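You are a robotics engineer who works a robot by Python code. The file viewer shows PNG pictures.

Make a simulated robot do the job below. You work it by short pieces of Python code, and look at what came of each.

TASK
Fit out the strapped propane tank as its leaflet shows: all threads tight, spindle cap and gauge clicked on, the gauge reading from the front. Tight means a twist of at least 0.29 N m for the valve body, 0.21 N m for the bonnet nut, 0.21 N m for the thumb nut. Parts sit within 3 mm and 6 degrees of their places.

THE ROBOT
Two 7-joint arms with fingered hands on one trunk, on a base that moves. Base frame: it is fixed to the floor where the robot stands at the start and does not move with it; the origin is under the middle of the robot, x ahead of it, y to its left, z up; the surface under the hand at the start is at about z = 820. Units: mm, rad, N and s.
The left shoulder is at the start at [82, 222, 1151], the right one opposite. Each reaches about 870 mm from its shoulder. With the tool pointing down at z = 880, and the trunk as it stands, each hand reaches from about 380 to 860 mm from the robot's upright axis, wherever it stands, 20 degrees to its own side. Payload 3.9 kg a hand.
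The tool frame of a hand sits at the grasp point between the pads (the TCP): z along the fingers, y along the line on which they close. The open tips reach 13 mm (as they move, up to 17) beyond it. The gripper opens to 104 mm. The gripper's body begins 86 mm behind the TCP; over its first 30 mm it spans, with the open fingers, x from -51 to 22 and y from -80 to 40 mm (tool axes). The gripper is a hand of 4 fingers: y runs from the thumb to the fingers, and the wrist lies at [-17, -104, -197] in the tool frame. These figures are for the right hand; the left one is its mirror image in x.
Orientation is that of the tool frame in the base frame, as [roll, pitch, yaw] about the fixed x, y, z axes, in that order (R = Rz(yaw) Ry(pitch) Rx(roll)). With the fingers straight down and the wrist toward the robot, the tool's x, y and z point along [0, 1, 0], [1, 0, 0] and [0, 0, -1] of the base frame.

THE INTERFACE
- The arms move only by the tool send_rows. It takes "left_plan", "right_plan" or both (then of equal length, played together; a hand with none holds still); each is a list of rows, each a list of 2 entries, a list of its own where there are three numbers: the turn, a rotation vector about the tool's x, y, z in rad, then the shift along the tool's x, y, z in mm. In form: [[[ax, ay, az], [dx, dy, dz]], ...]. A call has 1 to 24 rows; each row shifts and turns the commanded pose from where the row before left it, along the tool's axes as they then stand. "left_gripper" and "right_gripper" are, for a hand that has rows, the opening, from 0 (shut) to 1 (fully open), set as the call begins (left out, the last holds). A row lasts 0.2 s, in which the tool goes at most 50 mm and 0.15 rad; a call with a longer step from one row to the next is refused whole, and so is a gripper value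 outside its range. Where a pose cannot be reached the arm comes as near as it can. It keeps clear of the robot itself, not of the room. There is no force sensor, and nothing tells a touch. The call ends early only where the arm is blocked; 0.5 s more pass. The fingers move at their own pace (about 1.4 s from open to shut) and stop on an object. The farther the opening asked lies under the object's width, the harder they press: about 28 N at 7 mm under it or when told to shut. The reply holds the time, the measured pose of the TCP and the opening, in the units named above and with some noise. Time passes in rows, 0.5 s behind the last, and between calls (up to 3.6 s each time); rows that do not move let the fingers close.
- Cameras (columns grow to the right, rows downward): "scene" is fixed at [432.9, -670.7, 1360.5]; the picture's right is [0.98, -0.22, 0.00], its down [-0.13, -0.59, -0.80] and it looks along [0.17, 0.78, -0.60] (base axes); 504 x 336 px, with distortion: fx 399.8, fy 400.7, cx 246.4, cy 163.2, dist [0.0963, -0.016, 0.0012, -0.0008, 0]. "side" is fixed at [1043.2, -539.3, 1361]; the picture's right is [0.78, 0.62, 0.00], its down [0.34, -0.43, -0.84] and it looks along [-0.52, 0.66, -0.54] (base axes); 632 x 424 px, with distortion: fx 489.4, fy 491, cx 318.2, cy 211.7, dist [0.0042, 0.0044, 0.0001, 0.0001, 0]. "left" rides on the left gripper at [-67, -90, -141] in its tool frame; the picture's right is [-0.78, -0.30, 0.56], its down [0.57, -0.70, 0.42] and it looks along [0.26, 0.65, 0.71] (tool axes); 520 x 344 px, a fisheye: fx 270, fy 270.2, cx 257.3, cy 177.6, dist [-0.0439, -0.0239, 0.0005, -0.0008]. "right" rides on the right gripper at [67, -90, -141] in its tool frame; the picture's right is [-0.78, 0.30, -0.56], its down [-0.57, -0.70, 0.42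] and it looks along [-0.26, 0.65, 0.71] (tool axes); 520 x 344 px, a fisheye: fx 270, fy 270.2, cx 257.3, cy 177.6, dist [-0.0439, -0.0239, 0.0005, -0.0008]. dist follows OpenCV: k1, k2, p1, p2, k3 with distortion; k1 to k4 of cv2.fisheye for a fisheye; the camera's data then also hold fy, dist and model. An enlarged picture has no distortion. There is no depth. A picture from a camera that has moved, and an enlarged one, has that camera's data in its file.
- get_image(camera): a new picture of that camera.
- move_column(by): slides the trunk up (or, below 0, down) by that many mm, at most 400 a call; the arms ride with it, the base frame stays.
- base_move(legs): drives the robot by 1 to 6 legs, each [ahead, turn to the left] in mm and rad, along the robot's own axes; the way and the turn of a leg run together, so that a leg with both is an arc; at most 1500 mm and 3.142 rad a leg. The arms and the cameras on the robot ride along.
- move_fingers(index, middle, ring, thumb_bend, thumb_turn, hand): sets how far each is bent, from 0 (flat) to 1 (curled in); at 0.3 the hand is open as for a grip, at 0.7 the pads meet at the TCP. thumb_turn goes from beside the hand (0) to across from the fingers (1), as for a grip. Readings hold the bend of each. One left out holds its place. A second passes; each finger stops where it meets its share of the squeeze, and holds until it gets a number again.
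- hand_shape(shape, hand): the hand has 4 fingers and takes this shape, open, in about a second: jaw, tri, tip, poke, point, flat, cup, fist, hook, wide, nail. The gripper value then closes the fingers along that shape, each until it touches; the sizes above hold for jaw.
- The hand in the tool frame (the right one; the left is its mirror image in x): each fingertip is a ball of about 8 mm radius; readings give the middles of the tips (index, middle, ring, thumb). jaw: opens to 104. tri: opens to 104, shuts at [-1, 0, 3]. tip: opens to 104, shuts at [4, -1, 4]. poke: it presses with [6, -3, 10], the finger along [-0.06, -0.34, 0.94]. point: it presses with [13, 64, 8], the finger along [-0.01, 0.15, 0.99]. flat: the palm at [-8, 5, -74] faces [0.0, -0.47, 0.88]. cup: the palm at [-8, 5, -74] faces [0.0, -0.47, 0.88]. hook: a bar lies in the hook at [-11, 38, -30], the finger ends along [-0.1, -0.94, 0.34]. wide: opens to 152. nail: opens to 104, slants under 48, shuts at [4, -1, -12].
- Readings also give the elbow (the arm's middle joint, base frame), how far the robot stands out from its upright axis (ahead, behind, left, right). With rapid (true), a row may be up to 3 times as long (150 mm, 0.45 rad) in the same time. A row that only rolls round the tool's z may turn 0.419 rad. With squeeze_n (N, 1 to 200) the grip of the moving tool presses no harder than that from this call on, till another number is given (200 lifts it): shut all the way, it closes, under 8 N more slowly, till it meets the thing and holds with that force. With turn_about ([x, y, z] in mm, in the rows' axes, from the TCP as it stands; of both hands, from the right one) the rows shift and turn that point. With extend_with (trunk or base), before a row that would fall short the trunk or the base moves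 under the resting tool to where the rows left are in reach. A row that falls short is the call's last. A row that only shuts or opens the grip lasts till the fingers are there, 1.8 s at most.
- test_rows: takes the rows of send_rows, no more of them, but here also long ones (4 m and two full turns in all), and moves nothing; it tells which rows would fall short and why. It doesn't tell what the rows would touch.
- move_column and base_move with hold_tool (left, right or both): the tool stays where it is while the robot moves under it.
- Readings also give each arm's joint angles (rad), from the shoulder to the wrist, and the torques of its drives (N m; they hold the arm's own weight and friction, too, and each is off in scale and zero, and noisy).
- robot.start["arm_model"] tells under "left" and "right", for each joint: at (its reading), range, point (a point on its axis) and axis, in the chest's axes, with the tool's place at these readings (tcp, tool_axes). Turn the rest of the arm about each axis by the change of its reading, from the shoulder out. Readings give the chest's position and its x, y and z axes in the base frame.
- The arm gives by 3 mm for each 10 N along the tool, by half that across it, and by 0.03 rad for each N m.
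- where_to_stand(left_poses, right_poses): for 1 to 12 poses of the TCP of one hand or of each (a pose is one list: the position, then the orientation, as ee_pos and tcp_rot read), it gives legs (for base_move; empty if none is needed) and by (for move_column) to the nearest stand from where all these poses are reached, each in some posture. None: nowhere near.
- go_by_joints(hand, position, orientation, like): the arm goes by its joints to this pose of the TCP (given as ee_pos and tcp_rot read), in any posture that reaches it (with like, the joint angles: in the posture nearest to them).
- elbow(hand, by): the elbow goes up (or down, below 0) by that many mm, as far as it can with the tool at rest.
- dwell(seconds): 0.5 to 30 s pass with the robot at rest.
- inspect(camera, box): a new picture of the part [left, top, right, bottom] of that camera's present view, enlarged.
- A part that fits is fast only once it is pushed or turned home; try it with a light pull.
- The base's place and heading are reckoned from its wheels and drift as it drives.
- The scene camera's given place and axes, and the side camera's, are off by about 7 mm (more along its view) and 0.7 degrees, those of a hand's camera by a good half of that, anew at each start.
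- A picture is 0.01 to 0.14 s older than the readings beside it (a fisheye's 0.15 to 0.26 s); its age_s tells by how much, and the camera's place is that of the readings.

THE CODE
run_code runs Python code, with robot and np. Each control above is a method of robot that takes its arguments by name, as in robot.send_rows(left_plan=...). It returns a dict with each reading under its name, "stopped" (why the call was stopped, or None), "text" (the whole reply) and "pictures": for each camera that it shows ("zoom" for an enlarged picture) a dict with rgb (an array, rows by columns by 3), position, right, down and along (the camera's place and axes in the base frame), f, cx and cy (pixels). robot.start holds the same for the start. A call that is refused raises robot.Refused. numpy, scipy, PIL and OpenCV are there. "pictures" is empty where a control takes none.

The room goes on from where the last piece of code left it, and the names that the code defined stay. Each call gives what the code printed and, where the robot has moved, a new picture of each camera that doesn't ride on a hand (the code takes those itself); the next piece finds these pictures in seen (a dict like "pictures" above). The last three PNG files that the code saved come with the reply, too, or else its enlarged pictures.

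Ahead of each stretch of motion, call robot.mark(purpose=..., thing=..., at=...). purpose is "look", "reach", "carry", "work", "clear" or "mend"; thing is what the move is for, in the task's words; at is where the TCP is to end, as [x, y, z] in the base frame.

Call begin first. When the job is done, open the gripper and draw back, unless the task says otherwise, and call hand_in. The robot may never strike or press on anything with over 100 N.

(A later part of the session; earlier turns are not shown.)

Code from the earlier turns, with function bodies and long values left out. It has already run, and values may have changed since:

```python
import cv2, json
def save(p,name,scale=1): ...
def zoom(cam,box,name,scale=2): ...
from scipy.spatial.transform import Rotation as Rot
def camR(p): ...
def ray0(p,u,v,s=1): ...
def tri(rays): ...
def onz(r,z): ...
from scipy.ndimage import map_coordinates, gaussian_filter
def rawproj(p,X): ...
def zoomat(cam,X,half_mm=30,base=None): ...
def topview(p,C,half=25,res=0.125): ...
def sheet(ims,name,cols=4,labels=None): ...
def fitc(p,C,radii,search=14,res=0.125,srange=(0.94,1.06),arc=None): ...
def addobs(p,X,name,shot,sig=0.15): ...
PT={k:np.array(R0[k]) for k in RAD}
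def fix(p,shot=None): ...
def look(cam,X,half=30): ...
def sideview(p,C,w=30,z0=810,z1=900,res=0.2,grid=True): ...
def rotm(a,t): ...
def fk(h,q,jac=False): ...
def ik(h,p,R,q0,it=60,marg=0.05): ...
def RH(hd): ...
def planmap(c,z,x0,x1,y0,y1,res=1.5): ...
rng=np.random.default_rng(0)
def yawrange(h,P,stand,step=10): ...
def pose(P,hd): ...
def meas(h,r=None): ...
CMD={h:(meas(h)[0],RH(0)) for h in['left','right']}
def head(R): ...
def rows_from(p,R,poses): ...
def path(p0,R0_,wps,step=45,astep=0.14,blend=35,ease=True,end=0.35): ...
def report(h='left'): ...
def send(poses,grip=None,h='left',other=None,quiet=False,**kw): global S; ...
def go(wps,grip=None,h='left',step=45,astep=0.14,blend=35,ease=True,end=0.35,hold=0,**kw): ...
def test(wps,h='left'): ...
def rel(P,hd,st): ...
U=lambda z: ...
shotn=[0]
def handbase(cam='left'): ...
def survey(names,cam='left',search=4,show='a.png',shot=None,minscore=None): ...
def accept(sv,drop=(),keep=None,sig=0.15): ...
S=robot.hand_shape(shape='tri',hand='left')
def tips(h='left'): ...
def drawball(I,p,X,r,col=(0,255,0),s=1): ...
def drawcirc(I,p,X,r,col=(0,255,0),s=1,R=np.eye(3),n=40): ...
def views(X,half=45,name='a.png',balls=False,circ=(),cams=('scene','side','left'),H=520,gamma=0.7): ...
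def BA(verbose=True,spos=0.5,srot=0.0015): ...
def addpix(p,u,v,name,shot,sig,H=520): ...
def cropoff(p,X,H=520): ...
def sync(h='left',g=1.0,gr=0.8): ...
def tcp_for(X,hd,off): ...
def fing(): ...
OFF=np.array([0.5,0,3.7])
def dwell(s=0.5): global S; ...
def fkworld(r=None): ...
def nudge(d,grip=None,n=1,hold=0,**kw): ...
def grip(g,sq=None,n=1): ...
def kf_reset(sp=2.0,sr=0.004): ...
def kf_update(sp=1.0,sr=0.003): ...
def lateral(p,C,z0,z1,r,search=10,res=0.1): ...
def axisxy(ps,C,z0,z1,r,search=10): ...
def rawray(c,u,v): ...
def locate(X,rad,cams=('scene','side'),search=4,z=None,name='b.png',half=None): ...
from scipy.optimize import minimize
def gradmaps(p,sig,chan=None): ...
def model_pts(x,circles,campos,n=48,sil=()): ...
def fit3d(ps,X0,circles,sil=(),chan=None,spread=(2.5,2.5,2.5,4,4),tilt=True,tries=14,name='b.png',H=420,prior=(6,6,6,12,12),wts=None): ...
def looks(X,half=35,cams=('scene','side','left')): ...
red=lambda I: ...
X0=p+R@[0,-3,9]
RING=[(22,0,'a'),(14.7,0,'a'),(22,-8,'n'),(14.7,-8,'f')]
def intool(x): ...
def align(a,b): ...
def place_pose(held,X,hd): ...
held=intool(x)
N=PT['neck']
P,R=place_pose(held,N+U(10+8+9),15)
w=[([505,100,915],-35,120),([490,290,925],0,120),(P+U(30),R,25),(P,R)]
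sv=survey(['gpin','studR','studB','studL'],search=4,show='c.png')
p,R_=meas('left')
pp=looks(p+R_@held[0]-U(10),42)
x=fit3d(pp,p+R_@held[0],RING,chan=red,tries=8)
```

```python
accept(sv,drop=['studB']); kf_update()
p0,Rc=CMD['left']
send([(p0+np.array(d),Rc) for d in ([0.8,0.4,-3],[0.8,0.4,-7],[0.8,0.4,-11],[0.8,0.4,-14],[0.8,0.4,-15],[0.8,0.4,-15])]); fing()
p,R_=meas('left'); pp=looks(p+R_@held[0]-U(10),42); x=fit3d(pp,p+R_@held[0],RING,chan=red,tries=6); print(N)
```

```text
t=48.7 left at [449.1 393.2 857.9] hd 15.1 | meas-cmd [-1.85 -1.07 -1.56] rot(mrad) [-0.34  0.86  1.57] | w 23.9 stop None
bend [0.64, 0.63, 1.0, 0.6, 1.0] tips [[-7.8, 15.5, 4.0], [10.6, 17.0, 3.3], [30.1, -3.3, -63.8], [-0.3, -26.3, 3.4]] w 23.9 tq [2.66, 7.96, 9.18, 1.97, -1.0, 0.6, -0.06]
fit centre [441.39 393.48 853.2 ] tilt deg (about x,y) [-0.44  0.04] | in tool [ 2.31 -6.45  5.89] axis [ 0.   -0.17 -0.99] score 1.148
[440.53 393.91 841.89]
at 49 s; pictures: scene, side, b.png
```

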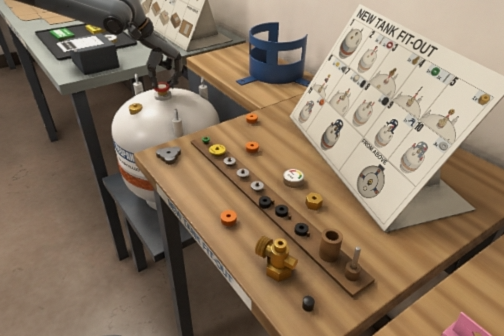

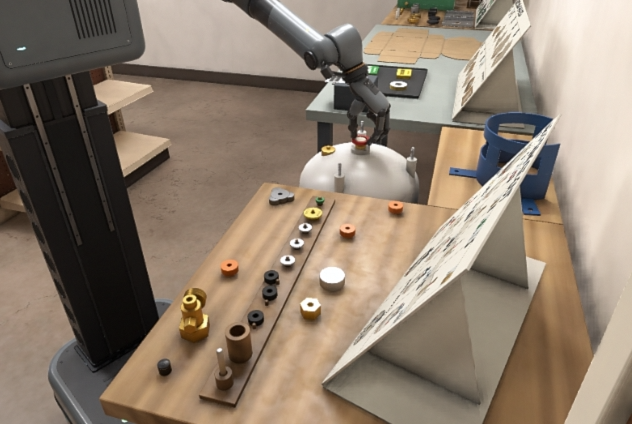

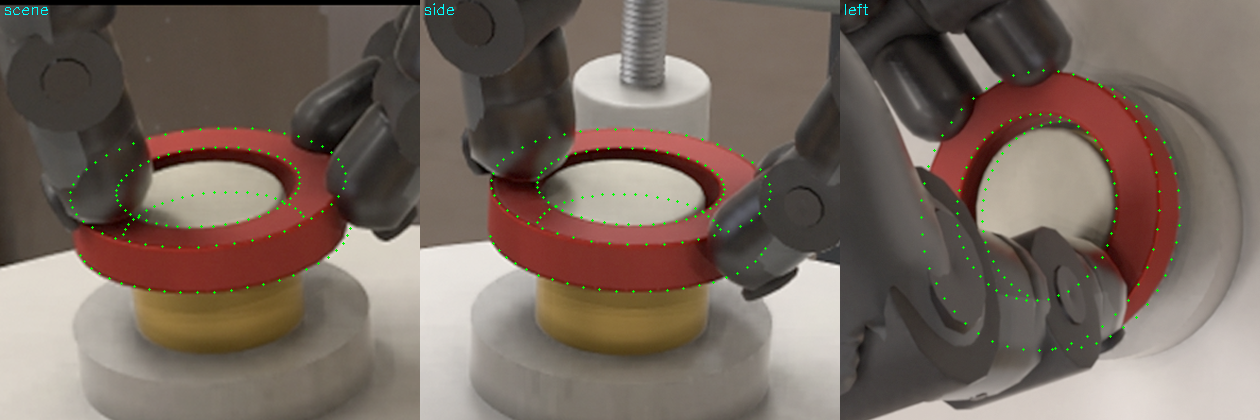

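```python
robot.mark(purpose='clear',thing='red ring',at=list(CMD['left'][0]))
p0,Rc=CMD['left']
send([(p0+[-0.4,0.2,-0.5],Rc)]*3,0.62); fing()
pp=looks(N-U(4),42); x=fit3d(pp,N-U(4),RING,chan=red,tries=10,spread=(1,1,6,8,8)); print(N)
```

```text
t=50.5 left at [449.2 393.3 857.6] hd 15.1 | meas-cmd [-1.35 -1.17 -1.36] rot(mrad) [-0.34  0.86  1.57] | w 66.2 stop None
bend [0.45, 0.45, 0.95, 0.44, 0.99] tips [[-10.4, 39.4, 4.9], [11.1, 39.7, 4.2], [30.4, -7.6, -53.3], [0.0, -41.0, 3.1]] w 66.2 tq [1.5, 8.57, 9.69, 2.3, -1.08, 0.59, 0.02]
fit centre [440.57 393.   838.38] tilt deg (about x,y) [-0.63  0.31] | in tool [ 2.08 -4.96 20.37] axis [ 0.   -0.16 -0.99] score 1.127
[440.53 393.91 841.89]
at 51 s; pictures: scene, side, b.png
```

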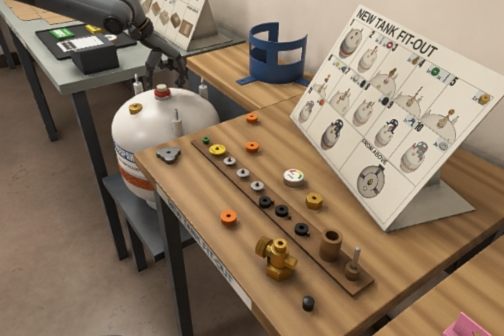

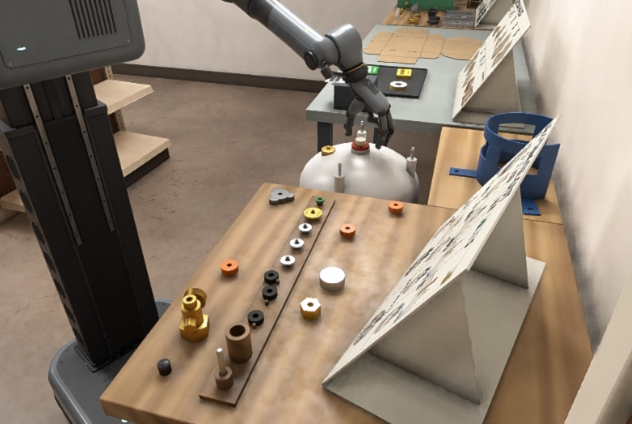

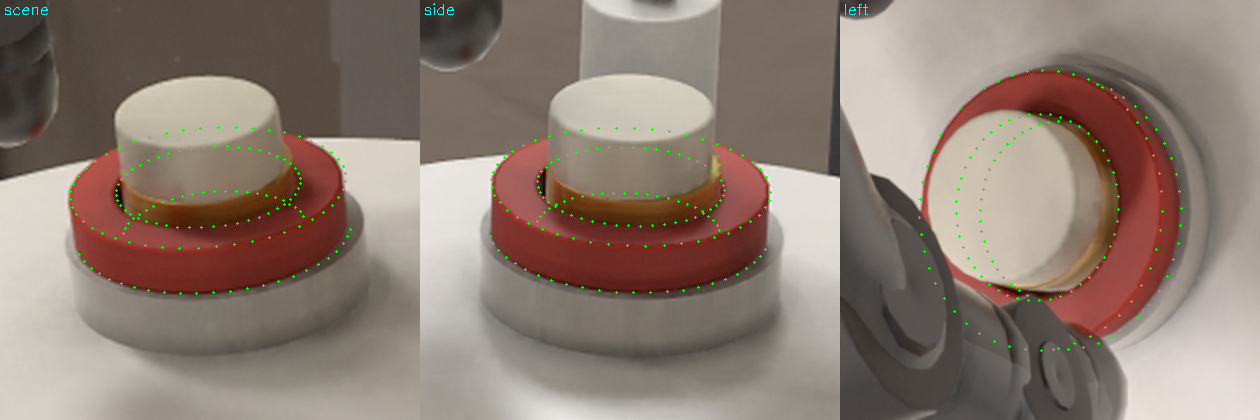

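```python
V=PT['valve']; TZ=PT['red'][2]-8; print(V,TZ)
pv=looks(V-U(30),55,('scene','side'))
def drawline(I,p,P,col=(0,255,0),s=1):
    u=(rawproj(p,np.array(P,float))+.5)*s-.5; cv2.polylines(I,[np.round(u*8).astype(np.int32)],False,col,1,cv2.LINE_AA,3)
def circ3(C,r,a,b,n=60):
    t=np.linspace(0,2*np.pi,n)[:,None]; return np.array(C)+r*(np.cos(t)*np.array(a)+np.sin(t)*np.array(b))
def valve_model(top,az):
    e=np.array([np.cos(np.radians(az)),np.sin(np.radians(az)),0]); f=np.array([-e[1],e[0],0]); z=np.array([0,0,1.]); B=top-U(64)
    L=[circ3(top,9.5,e,f),circ3(top-U(13),14,e,f),circ3(B+U(38)+e*36,16,f,z),circ3(B+U(38)+e*22,16,f,z),circ3(B+U(38)-e*28,9,f,z,7)]
    for h in(0,18): L.append(circ3(B+U(h),22.5,e,f,7))
    return L
def showmodel(pv,L,name='a.png',s=1.5):
    ims=[]
    for c,p in pv.items():
        I=cv2.resize((255*(p['rgb']/255.)**0.8).astype(np.uint8),None,fx=s,fy=s,interpolation=cv2.INTER_CUBIC)
        for P in L: drawline(I,p,P,s=s)
        ims.append(I)
    sheet(ims,name,len(ims))
showmodel(pv,valve_model(V,150))
```

```text
[ 588.37 -252.07  884.12] 819.9555121304397
at 51 s; pictures: a.png
```

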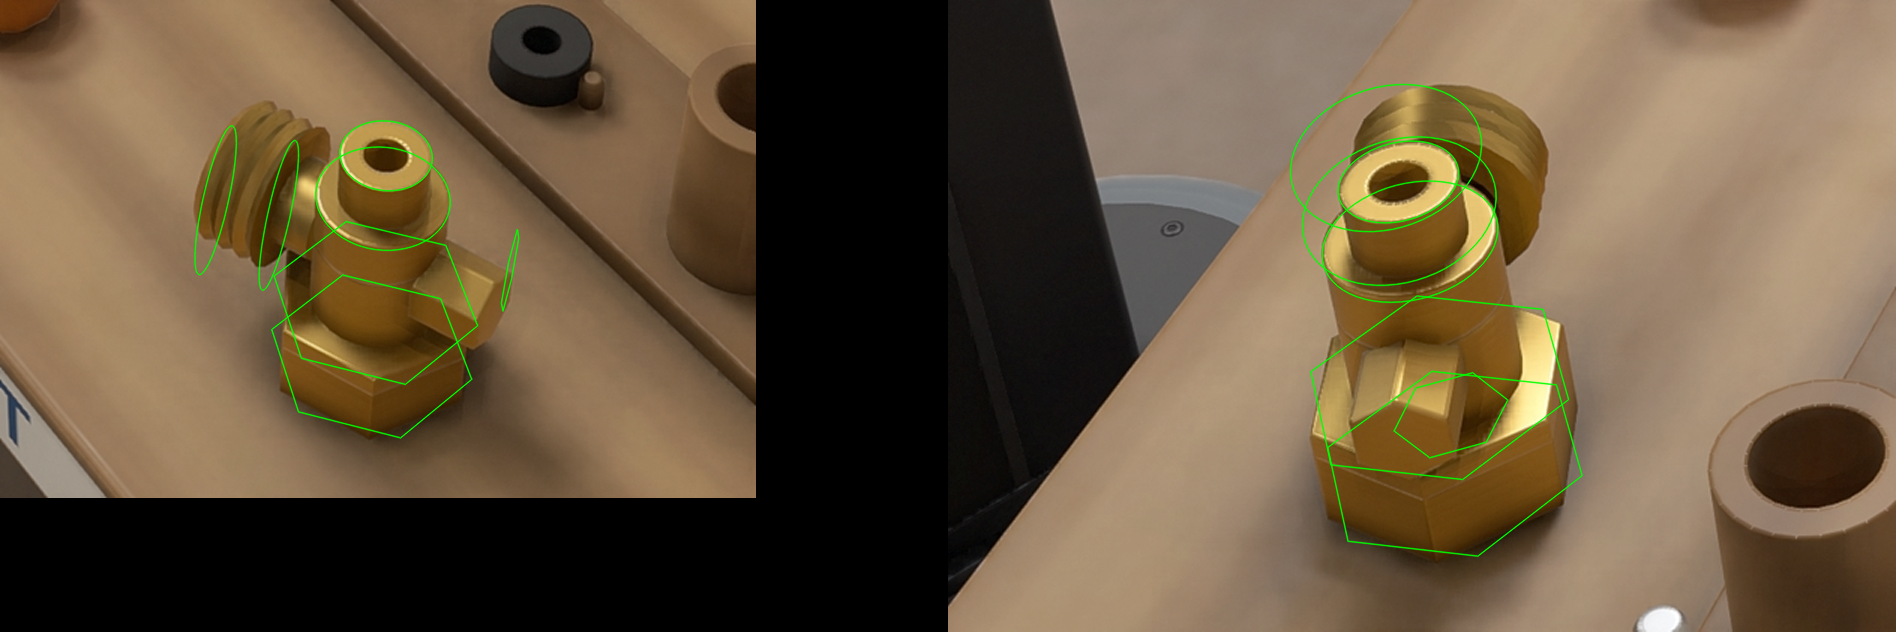

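```python
def valve_model(top,az):
    e=np.array([np.cos(np.radians(az)),np.sin(np.radians(az)),0]); f=np.array([-e[1],e[0],0]); z=np.array([0,0,1.]); B=top-U(64)
    L=[circ3(top,9.5,e,f),circ3(top-U(13),14,e,f),circ3(B+U(37)+e*36,16.5,f,z),circ3(B+U(37)+e*22,16.5,f,z),circ3(B+U(37)-e*28,10,z,f,7)]
    for h in(0,20): L.append(circ3(B+U(h),22,e,f,7))
    return L
showmodel(pv,valve_model(V,132),s=1.2)
p0=CMD['left'][0]
P=V-U(16)
print(test([(p0+U(60),20),([560,100,950],25),(P+U(70),42),(P,42),(P+U(70),42),([560,100,950],70),(N+U(100),112),(N+U(45),112),(N+U(45),60),(N+U(45),0),(N+U(45),-68),(N+U(45),-110)]))
```

```text
left hand would fall short: row 10, 11, 12 (row 10: joint 3 at its end (1 is at the shoulder); short by 2.0 mm and 0.209 rad; another posture of the arm reaches the last pose; with extend_with the robot looks for a place from which the rows are in reach)
left fingertips at the last pose, as now bent (base frame): [[417.0, 359.0, 883.0], [437.0, 352.0, 883.0], [471.0, 390.0, 941.0], [454.0, 432.0, 884.0]]
at 51 s; pictures: scene, side, a.png
```

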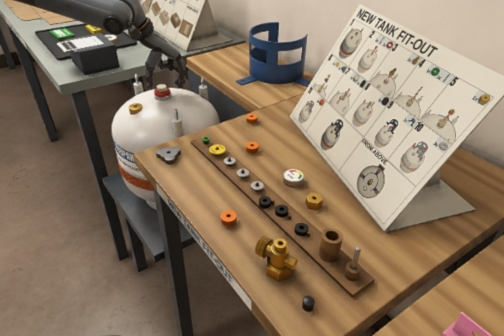

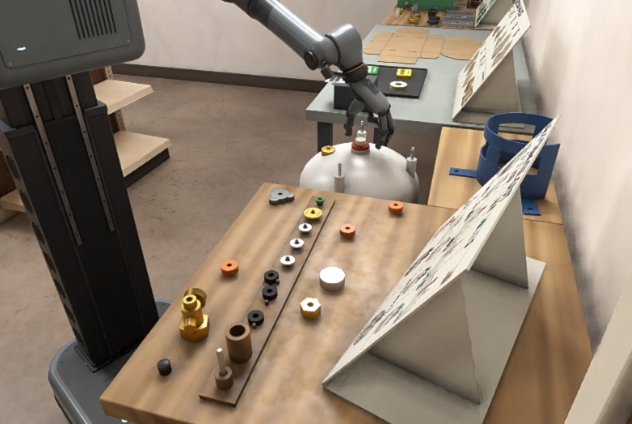

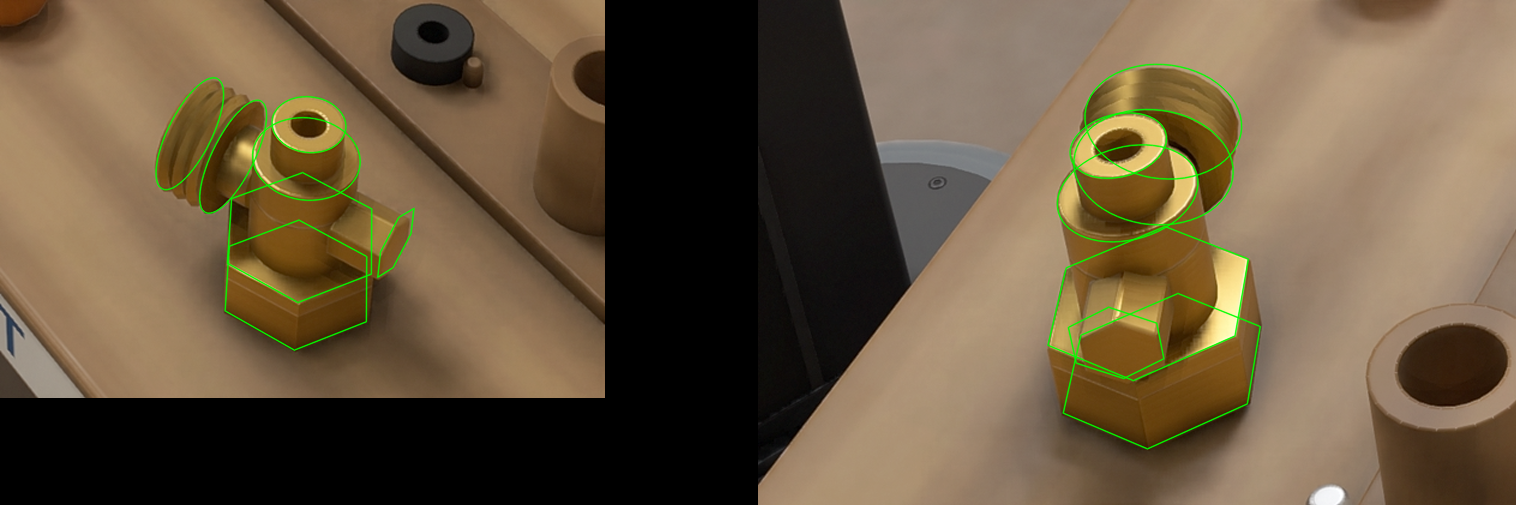

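```python
print(S['left_joint angles'],S['left_elbow'])
for h0 in [112,100,90,80,70,60]:
    for mid in [[560,100,950],[620,150,930]]:
        t=test([(p0+U(60),20),([560,100,950],25),(P+U(70),42),(P,42),(P+U(50),42),(mid,(42+h0)/2),(N+U(90),h0),(N+U(45),h0),(N+U(45),h0-60),(N+U(45),h0-120),(N+U(45),h0-180)])
        print(h0,mid,t.split('\n')[0][:150])
```

```text
[-0.827, 1.108, 0.288, 2.023, 0.857, -0.808, 0.557] [49.7, 359.4, 1182.4]
112 [560, 100, 950] left hand would fall short: row 10, 11 (row 10: joint 3 at its end (1 is at the shoulder); short by 1.0 mm and 0.349 rad; another posture of the arm r
112 [620, 150, 930] every row is in reach
100 [560, 100, 950] left hand would fall short: row 10, 11 (row 10: joint 3 at its end (1 is at the shoulder); short by 1.0 mm and 0.559 rad; another posture of the arm r
100 [620, 150, 930] every row is in reach
90 [560, 100, 950] every row is in reach
90 [620, 150, 930] every row is in reach
80 [560, 100, 950] every row is in reach
80 [620, 150, 930] every row is in reach
70 [560, 100, 950] every row is in reach
70 [620, 150, 930] every row is in reach
60 [560, 100, 950] every row is in reach
60 [620, 150, 930] every row is in reach
at 51 s; pictures: scene, side
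```

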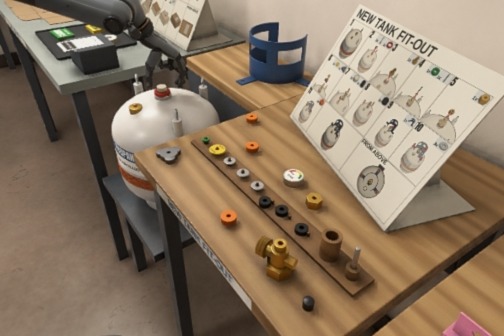

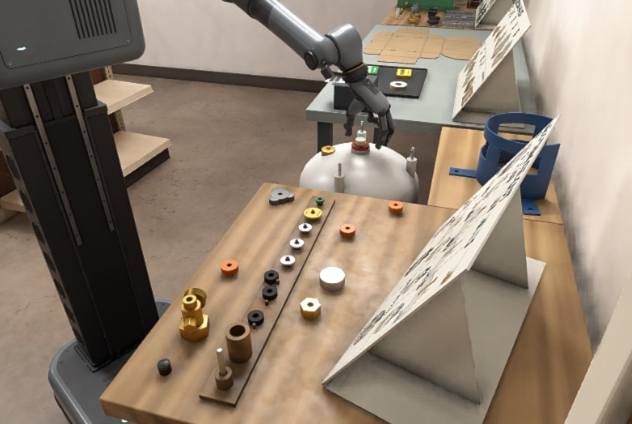

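```python
MT=np.array([-67,-90,-141.]); MRs=[]
def campose():
    b=handbase(); p,R=meas('left'); MRs.append(R.T@camR(b)); MR=Rot.from_matrix(MRs).mean().as_matrix()
    Rt=camR(b)@MR.T; return b['position']-Rt@MT,Rt
P=tcp_for(V-U(18.5),42,OFF)
robot.mark(purpose='reach',thing='valve body',at=list(P))
p0,Rc=CMD['left']
w=[(p0+U(55),Rc,35),([600,110,945],25,170),(P+U(75),42,40),(P+U(35),42)]
print(test(w).split('\n')[0]); go(w,grip=0.52,hold=2); kf_update(); fing(); print(campose()[0],S['left_joint angles'])
sv=survey(['valve','tn3','g1','g2','g3','bonnet','gauge','spindle','w3'],search=4,show='c.png')
```

```text
every row is in reach
t=55.0 left at [ 590.  -252.9  906.7] hd 41.9 | meas-cmd [ 1.29 -0.46  2.38] rot(mrad) [-3.96 -0.08 -1.84] | w 54.4 stop None
bend [0.49, 0.49, 0.95, 0.48, 1.0] tips [[-10.4, 34.4, 3.6], [11.6, 34.7, 4.3], [30.1, -7.4, -53.5], [0.0, -36.1, 2.6]] w 54.4 tq [15.84, 0.18, 8.47, 2.57, -1.61, -0.27, 0.0]
[ 587.26 -252.29  907.47] [1.108, 0.157, -1.377, 1.422, 0.62, -1.874, 2.274]
shot 13 {'valve': [-0.3, 1.7], 'tn3': [0.7, 0.3], 'g1': [2.0, -1.0], 'g2': [-0.1, 1.2], 'g3': [-0.5, 1.9], 'bonnet': [-2.3, 4.0], 'gauge': [-4.3, 1.9], 'spindle': [-0.2, 1.6], 'w3': [-3.9, 2.0]}
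at 55 s; pictures: scene, side, c.png
```

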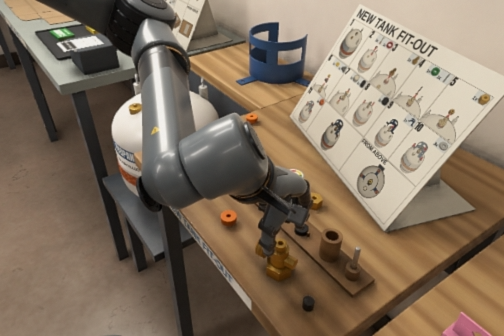

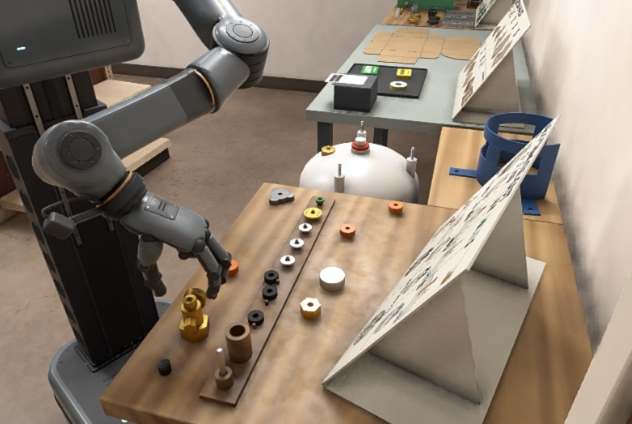

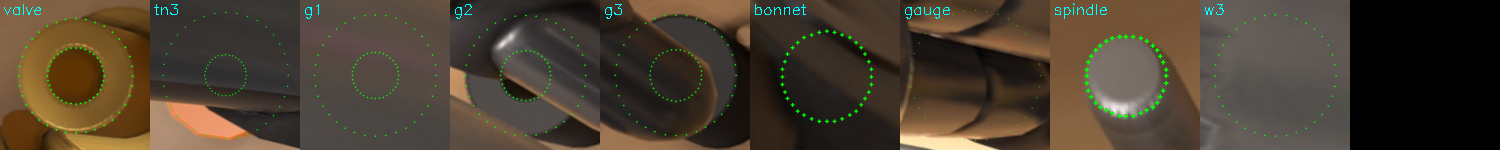

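```python
accept(sv,keep=['valve','spindle'])
p0,Rc=CMD['left']; d=np.array([1.1,1.5,-37.8])
go([(p0+d*[1,1,0.3],Rc,8),(p0+d,Rc)],step=18,end=0.25,grip=0.45)
grip(0.0,28,n=4)
ps=views(V-U(20),45,balls=True,circ=[(V,9.5)])
```

```text
t=56.2 left at [ 590.1 -251.3  867.1] hd 41.8 | meas-cmd [ 0.08 -0.33 -0.05] rot(mrad) [-4.38  1.48 -3.98] | w 45.7 stop None
t=58.5 left at [ 590.  -251.2  867.1] hd 41.9 | meas-cmd [-0.02 -0.23 -0.05] rot(mrad) [-0.22 -0.17 -1.97] | w 16.0 stop None
bend [0.65, 0.65, 0.99, 0.61, 1.0] tips [[-8.0, 14.4, 3.6], [11.1, 14.5, 3.9], [30.2, -6.5, -60.0], [0.1, -19.8, 3.4]] w 16.0 tq [16.29, -0.8, 8.51, 2.45, -1.38, -0.26, 0.06]
at 59 s; pictures: scene, side, a.png
```

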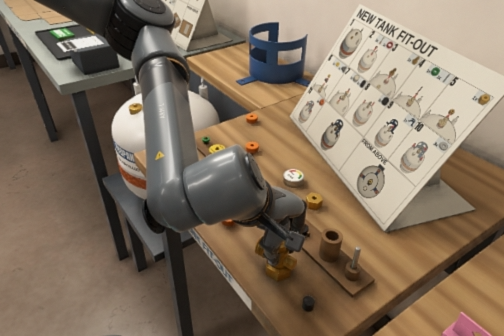

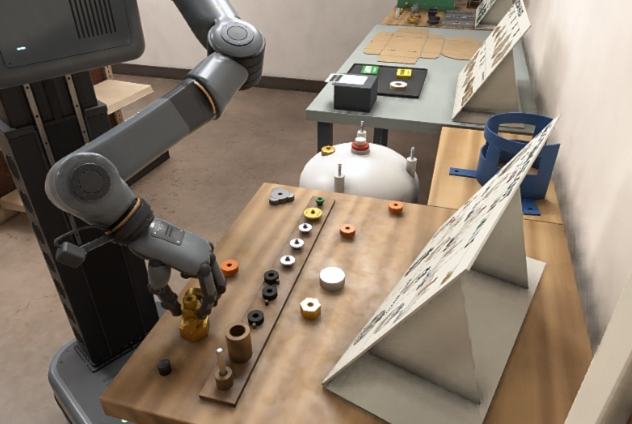

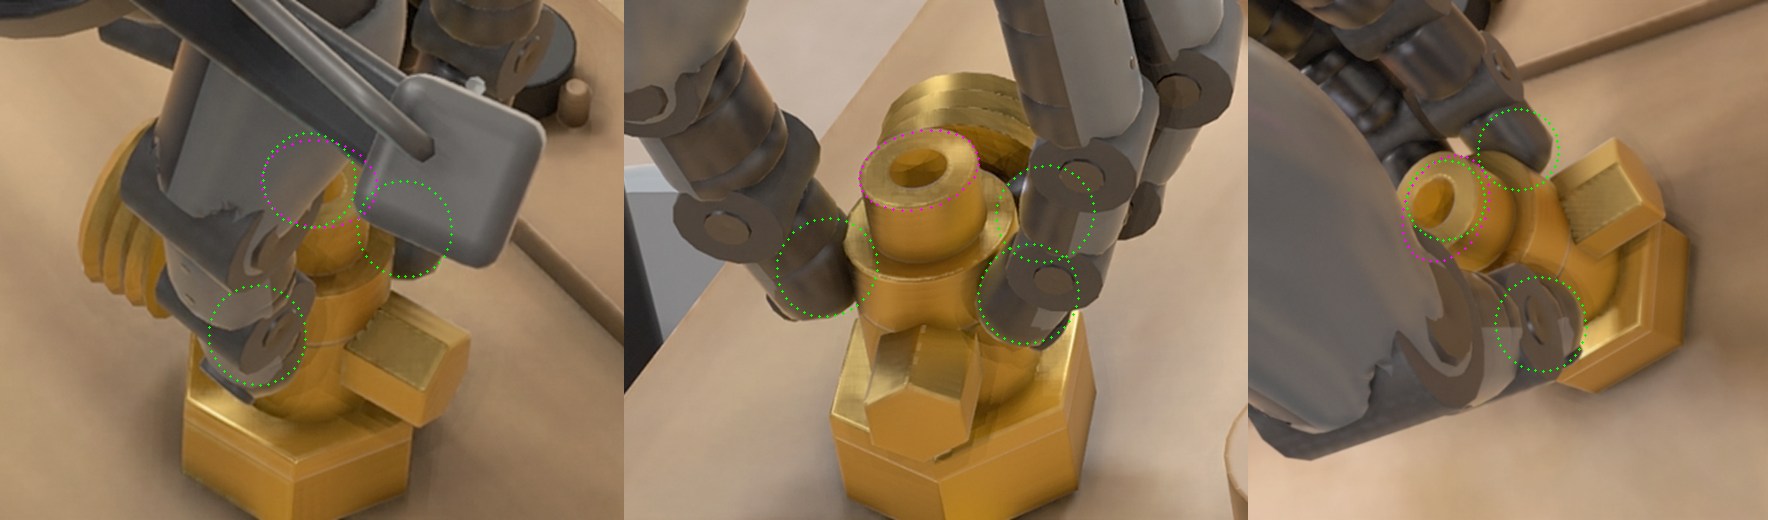

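```python
held=(np.array([0.7,-0.8,-17.0]),np.array([0,0,-1.]))
P,R=place_pose(held,N+U(86),112)
robot.mark(purpose='carry',thing='valve body',at=list(P-U(20)))
p0,Rc=CMD['left']
w=[(p0+U(60),42,30),([630,130,945],72,170),(P+U(30),112,25),(P,112)]
print(test(w+[(P-U(22),112),(P-U(22),52),(P-U(22),-8),(P-U(22),-68)]).split('\n')[0])
go(w,step=40,hold=2); kf_update(); fing(); print(campose()[0],S['left_joint angles'])
sv=survey(['gpin','studR','studB','studL','ch1'],search=4,show='c.png')
pv=looks(N+U(45),60)
showmodel(pv,valve_model(N+U(86),202),s=1.0)
```

```text
left hand would fall short: row 7, 8 (row 7: joint 3 at its end (1 is at the shoulder); short by 1.0 mm and 0.332 rad; another posture of the arm reaches the last pose; with extend_with the robot looks for a place from which the rows are in reach)
t=64.0 left at [441.1 395.4 909.5] hd 111.9 | meas-cmd [ 0.22  0.49 -1.39] rot(mrad) [ 1.84  5.05 -1.39] | w 12.9 stop None
bend [0.65, 0.65, 1.0, 0.61, 1.0] tips [[-8.0, 14.4, 3.6], [11.1, 14.5, 3.9], [29.9, -4.0, -64.0], [0.1, -19.8, 3.4]] w 12.9 tq [8.32, 13.6, 8.15, -1.06, -1.24, -0.98, 0.01]
[441.55 396.05 909.58] [0.546, 1.923, -1.297, 2.206, 1.098, -1.367, 2.759]
shot 14 {'gpin': [0.7, 2.1], 'studB': [0.7, 2.1], 'studL': [3.6, -2.0]}
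at 64 s; pictures: scene, side, c.png, a.png
```

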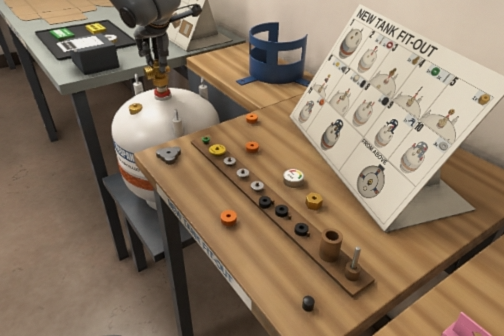

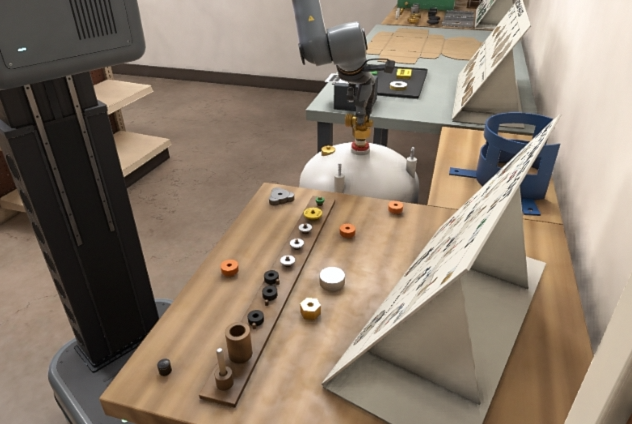

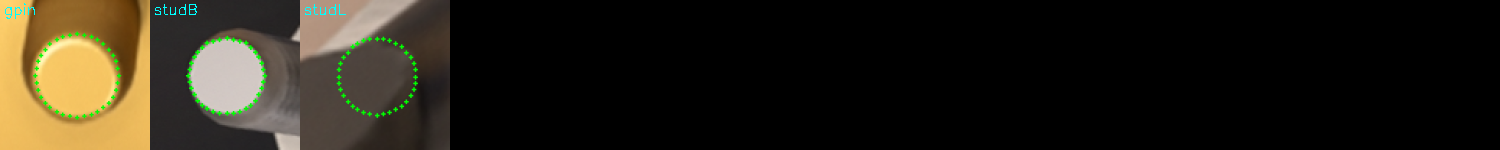

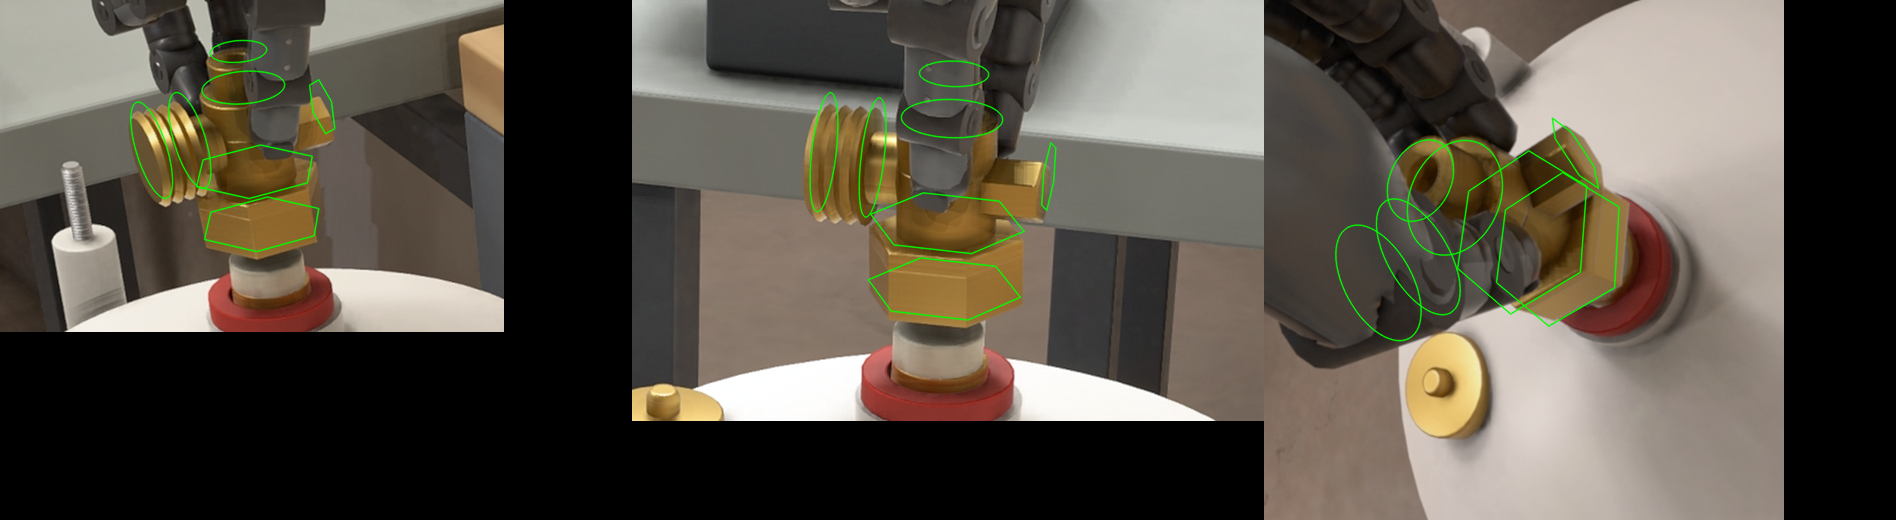

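```python
accept(sv,keep=['gpin','studB']); BA(spos=0.7,srot=0.002)
def mcirc(v,r,dz,kind='a',n=48):
    a0=np.arctan2(v[1],v[0]); a=a0+({'a':np.linspace(0,2*np.pi,n,endpoint=False),'n':np.linspace(-1.4,1.4,n//2),'f':np.pi+np.linspace(-1.4,1.4,n//2)}[kind])
    return np.c_[r*np.cos(a),r*np.sin(a),np.full(len(a),dz)],np.c_[-np.sin(a),np.cos(a),0*a]
def mseg(A,B,step=1.5):
    A=np.array(A,float);B=np.array(B,float); L=np.linalg.norm(B-A); t=np.linspace(0.08,0.92,max(3,int(L/step)))[:,None]; return A+t*(B-A),np.tile((B-A)/L,(len(t),1))
def msil(v,r,z0,z1):
    a0=np.arctan2(v[1],v[0]); d=np.arccos(min(1,r/max(np.hypot(v[0],v[1]),r))); return [mseg([r*np.cos(a0+s*d),r*np.sin(a0+s*d),z0],[r*np.cos(a0+s*d),r*np.sin(a0+s*d),z1],1.2) for s in(-1,1)]
def mprism(v,r,n,z0,z1,top='a',vis=None):
    C=[np.array([r*np.cos(2*np.pi*i/n),r*np.sin(2*np.pi*i/n),0]) for i in range(n)]; out=[]
    f=[((C[i]+C[(i+1)%n])@(v-C[i]-U(z0)))>0 for i in range(n)]
    for i in range(n):
        j=(i+1)%n
        if f[i]: out.append(mseg(C[i]+U(z0),C[j]+U(z0)))
        if f[i] or top=='a': out.append(mseg(C[i]+U(z1),C[j]+U(z1)))
        if f[i] or f[i-1]: out.append(mseg(C[i]+U(z0),C[i]+U(z1)))
    return out
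def pose6(x): return Rot.from_rotvec([x[3]/100,x[4]/100,0]).as_matrix()@Rot.from_rotvec([0,0,x[5]/100]).as_matrix()
def fit6(ps,x0,model,chan=None,spread=(1.5,1.5,1.5,3,3,4),free=(1,1,1,1,1,1),tries=8,name='b.png',H=420,prior=(6,6,6,12,12,30),wts=None,levels=((0.7,4),(0.3,2),(0.15,1))):
    x0=np.r_[x0,0,0,0][:6].astype(float); fr=np.array(free,bool); best=[x0+rng.normal(size=6)*spread*fr*(i>0) for i in range(tries)]
    Rc={c:camR(p) for c,p in ps.items()}
    def pts(x):
        out={}
        for c,p in ps.items():
            m=model(pose6(x).T@(p['position']-x[:3])); out[c]=(np.vstack([a for a,b in m]),np.vstack([b for a,b in m]))
        return out
    for mm,keep in levels:
        G={c:gradmaps(p,max(0.8,mm*p['f']/((x0[:3]-p['position'])@Rc[c])[2]),chan) for c,p in ps.items()}; M=pts(best[0])
        def cost(y):
            x=x0.copy(); x[fr]=y; R=pose6(x); tot=0
            for c,p in ps.items():
                P,T=M[c]; q=(P@R.T+x[:3]-p['position'])@Rc[c]; q2=q+0.1*T@R.T@Rc[c]
                u=q[:,:2]/q[:,2:]*p['f']+[p['cx'],p['cy']]; t=q2[:,:2]/q2[:,2:]*p['f']+[p['cx'],p['cy']]-u; t/=np.linalg.norm(t,axis=1,keepdims=True)+1e-12
                uf=u.astype(np.float32); gx=cv2.remap(G[c][0],uf[:,:1],uf[:,1:],cv2.INTER_LINEAR).reshape(len(u),-1); gy=cv2.remap(G[c][1],uf[:,:1],uf[:,1:],cv2.INTER_LINEAR).reshape(len(u),-1)
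                gn=np.linalg.norm(-gx*t[:,1:]+gy*t[:,:1],axis=1); gt=np.linalg.norm(gx*t[:,:1]+gy*t[:,1:],axis=1)
                tot+=(wts or {}).get(c,1)*(np.sqrt(gn+1e-3)-0.7*np.sqrt(gt+1e-3)).mean()
            return -tot+0.01*(((x-x0)/prior)**2).sum()
        res=[minimize(cost,b[fr],method='Nelder-Mead',options=dict(initial_simplex=np.r_[[b[fr]],b[fr]+np.diag(np.array([1,1,1,3,3,4.])[fr])*mm*1.5],xatol=0.03,fatol=1e-5,maxfev=700)) for b in best]
        res.sort(key=lambda r:r.fun); best=[]
        for r in res[:keep]: x=x0.copy(); x[fr]=r.x; best.append(x)
    x=best[0]
    if name:
        ims=[]; M=pts(x)
        for c,p in ps.items():
            u=rawproj(p,M[c][0]@pose6(x).T+x[:3]); cen=(u.max(0)+u.min(0))/2; h=(u.max(0)-u.min(0)).max()*0.8; s=H/(2*h)
            A=np.array([[s,0,H/2-cen[0]*s],[0,s,H/2-cen[1]*s]]); I=cv2.warpAffine((255*(p['rgb']/255.)**0.65).astype(np.uint8),A,(H,H),flags=cv2.INTER_CUBIC)
            for w in u@A[:,:2].T+A[:,2]: cv2.circle(I,(int(round(w[0])),int(round(w[1]))),1,(0,255,0),-1)
            ims.append(I)
        sheet(ims,name,len(ims),list(ps))
    print('fit',x[:3],'tilt deg',np.degrees(x[3:5]/100),'yaw %.1f'%np.degrees(x[5]/100),'score %.3f'%-res[0].fun)
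    return x
# valve frame: origin at the middle of its underside, x along the outlet
def VALVE(v): return mprism(v,22,6,0,20,top='n')+[mcirc(v,9.5,64),mcirc(v,4.7,64,n=24),mcirc(v,14,51,'n')]+msil(v,14,22,30)+msil(v,9.5,53,63)
def lookS(X,half,shot=None,cams=('scene','side','left')):
    pp=looks(X,half,cams)
    if shot is not None and 'left' in pp: pp['left']=dict(fix(pp['left']['raw'],shot),raw=pp['left']['raw'])
    return pp
N=PT['neck']; pv=lookS(N+U(52),48,14)
x=fit6(pv,np.r_[N+U(20),0,0,np.radians(202)*100],VALVE,H=520); print(N)
```

```text
rms 0.08 worst [('side', 0, 'm2', 0.27), ('side', 0, 'spindle', 0.25), ('scene', 0, 'spindle', 0.24), ('right', 0, 'ch1', 0.21)]
left [ 1.92  0.16 -1.42 -4.35 -1.6  -4.86] +- [0.67 0.63 0.81 1.38 1.31 1.2 ]
 shot 12 [-0.63 -0.4   0.26  0.71 -0.84  0.88]
 shot 13 [ 0.68 -0.38 -0.05  0.64  1.12 -0.34]
 shot 14 [-0.35  0.7  -0.05 -1.45 -0.82  0.55]
neck [440.15 394.36 842.03] +- [0.5  0.54 1.04]
red [491.98 -53.62 828.08] +- [0.4  0.42 1.  ]
fit [441.55 393.65 861.51] tilt deg [-0.92 -2.83] yaw 198.8 score 1.229
[440.15 394.36 842.03]
at 64 s; pictures: b.png
```

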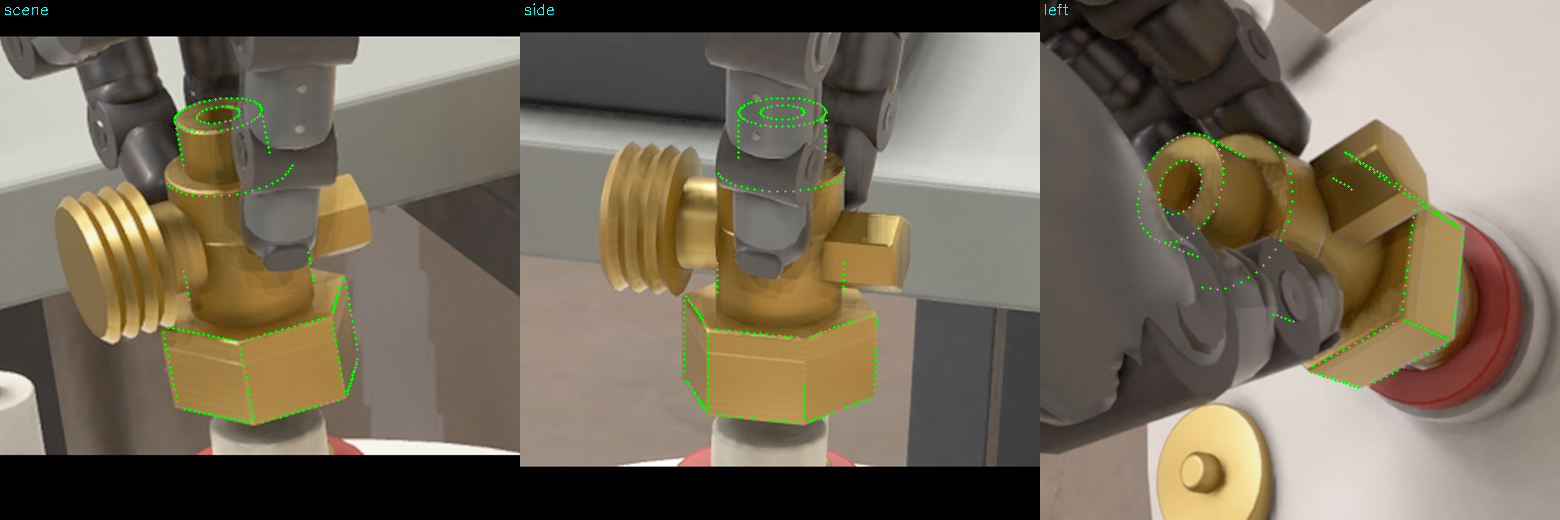

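```python
def moved(pose,x,X,yaw=None):
    """tool pose that takes the part from fit x to level at X"""
    R=pose6(x); Rd=Rot.from_rotvec([0,0,x[5]/100 if yaw is None else np.radians(yaw)]).as_matrix(); G=Rd@R.T
    return np.array(X,float)+G@(pose[0]-x[:3]),G@pose[1]
def turned(pose,C,deg,dz=0):
    G=Rot.from_rotvec([0,0,np.radians(deg)]).as_matrix(); C=np.array([C[0],C[1],0.]); return C+G@(pose[0]-C)+U(dz),G@pose[1]
P1=moved(CMD['left'],x,[N[0],N[1],856],202); P2=(P1[0]-U(15),P1[1])
print(S['left_elbow'])
w=[P1,P2]+[turned(P2,N,-a) for a in range(15,211,15)]
print(test(w).split('\n')[0])
q=np.array(S['left_joint angles'])
```

```text
[213.0, 368.8, 1337.7]
every row is in reach
at 64 s; pictures: scene, side
```

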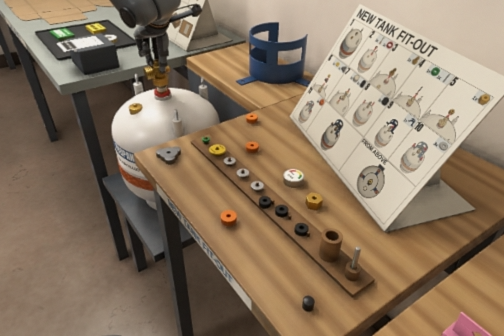

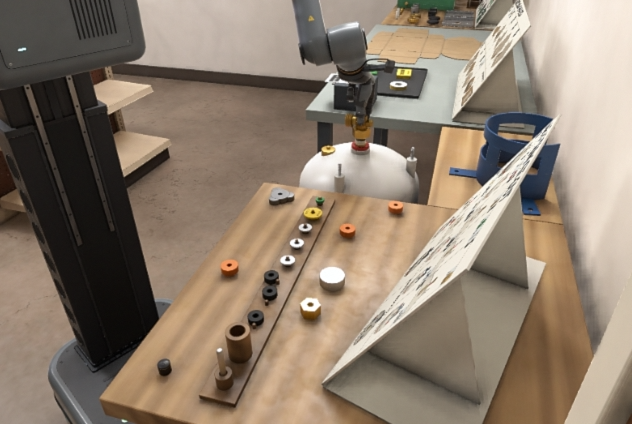

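```python
P1=moved(CMD['left'],x,[N[0],N[1],855.5],202)
go([(P1[0],P1[1],2),(P1[0]-U(10),P1[1])],step=5,astep=0.03,hold=2); fing()
sv=survey(['gpin','studB'],search=4,show=None); accept(sv); BA(False,spos=0.7,srot=0.002); N=PT['neck']
pv=lookS(N+U(36),48,shotn[0]); x=fit6(pv,np.r_[N+U(3.5),0,0,np.radians(202)*100],VALVE,H=420); print(N)
```

```text
t=66.9 left at [441.6 394.3 893.6] hd 115.4 | meas-cmd [-0.36 -0.71 -1.08] rot(mrad) [-4.18 -0.19  4.89] | w 12.9 stop None
bend [0.65, 0.65, 1.0, 0.61, 1.0] tips [[-8.3, 13.3, 3.8], [11.1, 14.5, 3.9], [29.9, -4.0, -64.0], [0.1, -19.8, 3.4]] w 12.9 tq [8.13, 13.42, 8.42, -1.45, -1.35, -0.83, 0.0]
shot 15 {'gpin': [2.1, 2.2], 'studB': [0.2, 1.1]}
fit [440.54 393.5  845.91] tilt deg [-0.29 -0.9 ] yaw 201.6 score 1.335
[439.97 394.82 841.86]
at 67 s; pictures: scene, side, b.png
```

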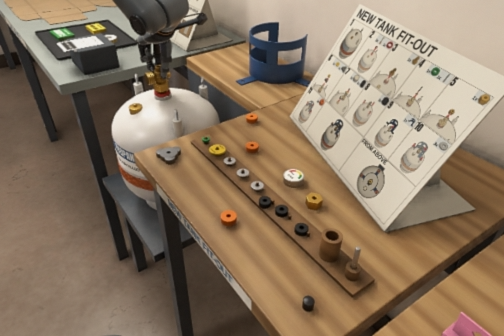

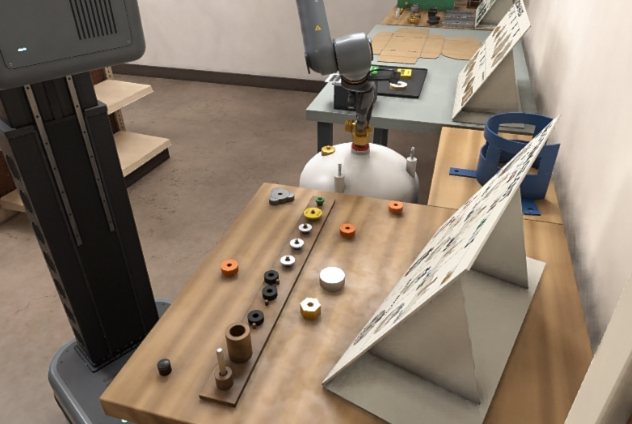

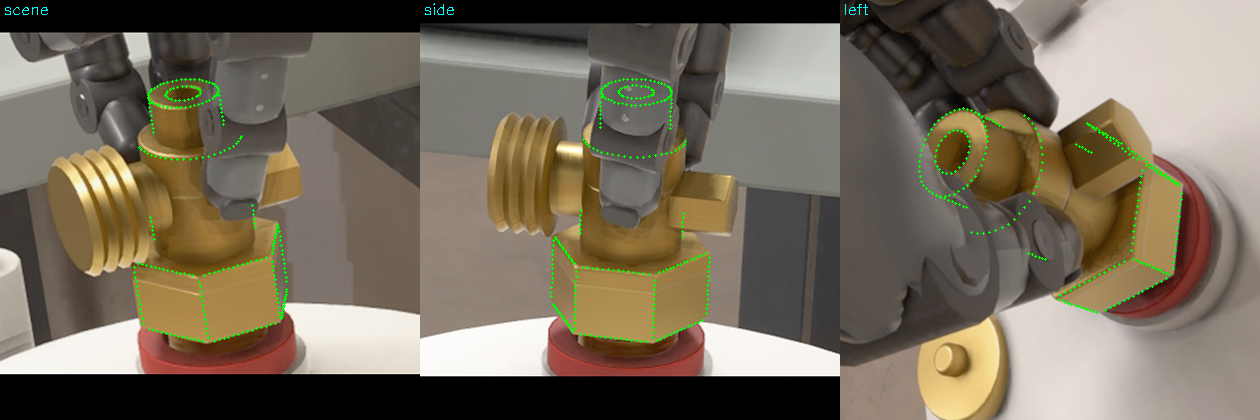

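```python
P1=moved(CMD['left'],x,[N[0],N[1]-0.2,844.5],202)
send([P1]+[(P1[0]-U(z),P1[1]) for z in (2.5,5,7,7,7)]); fing()
pv=lookS(N+U(32),48,None); x=fit6(pv,np.r_[N+U(-1),0,0,np.radians(202)*100],VALVE,H=420,wts={'left':0.5}); print(N)
```

```text
t=68.2 left at [441.4 395.4 888.8] hd 115.1 | meas-cmd [-0.75 -0.49  2.56] rot(mrad) [-1.88 -3.61 -6.06] | w 13.0 stop None
bend [0.66, 0.65, 1.0, 0.61, 1.0] tips [[-8.3, 13.3, 3.8], [11.1, 14.5, 3.9], [29.9, -4.0, -64.0], [0.1, -19.8, 3.4]] w 13.0 tq [6.26, 11.05, 6.22, -0.82, -0.5, -0.47, 0.01]
fit [440.17 394.1  841.02] tilt deg [-1.94 -0.34] yaw 201.6 score 1.139
[439.97 394.82 841.86]
at 68 s; pictures: scene, side, b.png
```

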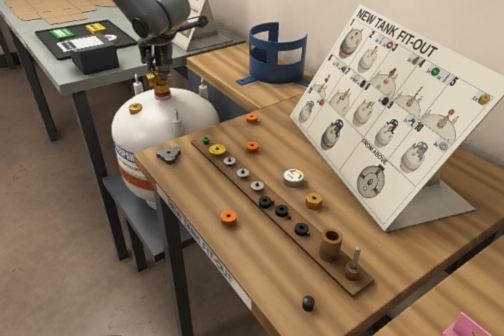

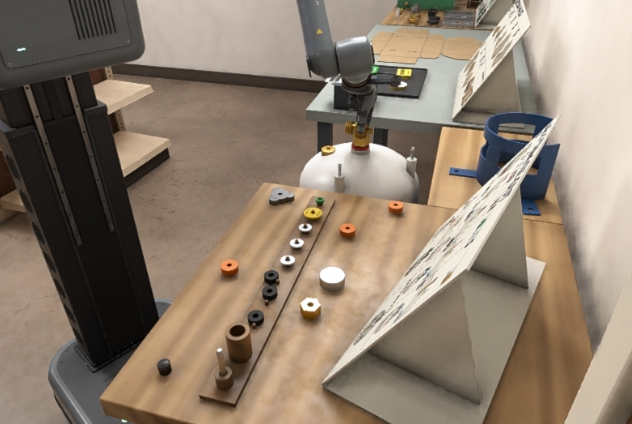

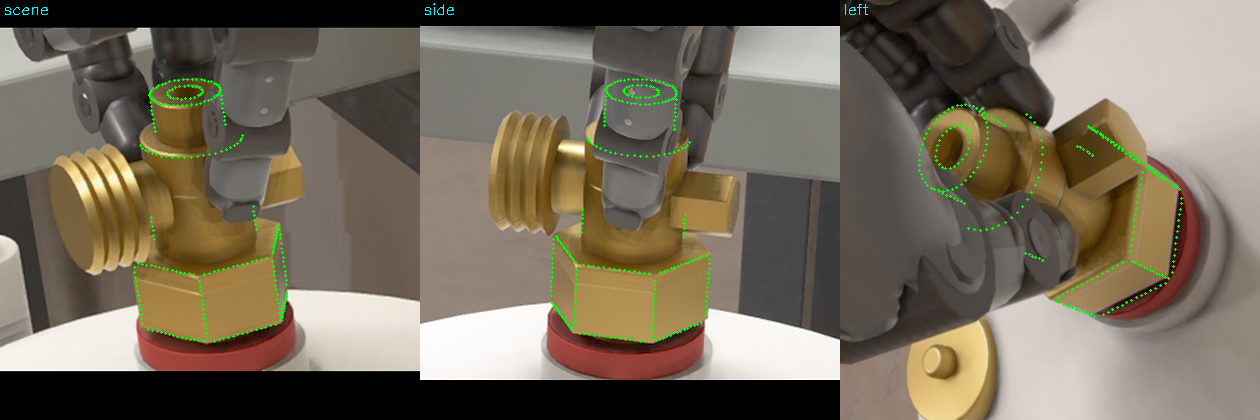

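```python
robot.mark(purpose='work',thing='valve body',at=list(CMD['left'][0]))
def stroke(C,deg,dz=0,grip=None,hold=2,rate=8.3,**kw):
    n=int(np.ceil(abs(deg)/rate))+1; u=np.r_[0.5,np.ones(n-2),0.5]; u=np.cumsum(u)/u.sum(); P0=CMD['left']
    ps_=[turned(P0,C,deg*t,dz*t) for t in u]
    t=test(ps_[2::3]+[ps_[-1]]); assert 'every row' in t,t
    send(ps_+[ps_[-1]]*hold,grip,**kw)
AX=np.array([N[0],N[1]-0.2,0])
stroke(AX,-180,-0.5); fing(); print(S['left_joint angles'])
pv=lookS(N+U(32),48,None); x=fit6(pv,np.r_[N+U(-2),0,0,np.radians(22)*100],VALVE,H=420,wts={'left':0.5}); print(N)
```

```text
t=75.1 left at [437.4 391.8 888.5] hd -64.4 | meas-cmd [-0.38 -1.55  2.76] rot(mrad) [-3.17 -4.35  1.93] | w 13.6 stop None
bend [0.66, 0.64, 1.0, 0.62, 1.0] tips [[-8.3, 13.3, 3.8], [11.2, 15.5, 3.8], [29.9, -4.0, -64.0], [1.4, -18.0, 2.5]] w 13.6 tq [-0.37, 10.6, 8.7, -0.61, -1.2, -0.53, 0.0]
[-0.665, 1.124, 0.485, 1.689, 1.944, -1.25, -1.48]
fit [440.44 393.37 841.34] tilt deg [0.27 0.47] yaw 19.9 score 1.043
[439.97 394.82 841.86]
at 75 s; pictures: scene, side, b.png
```

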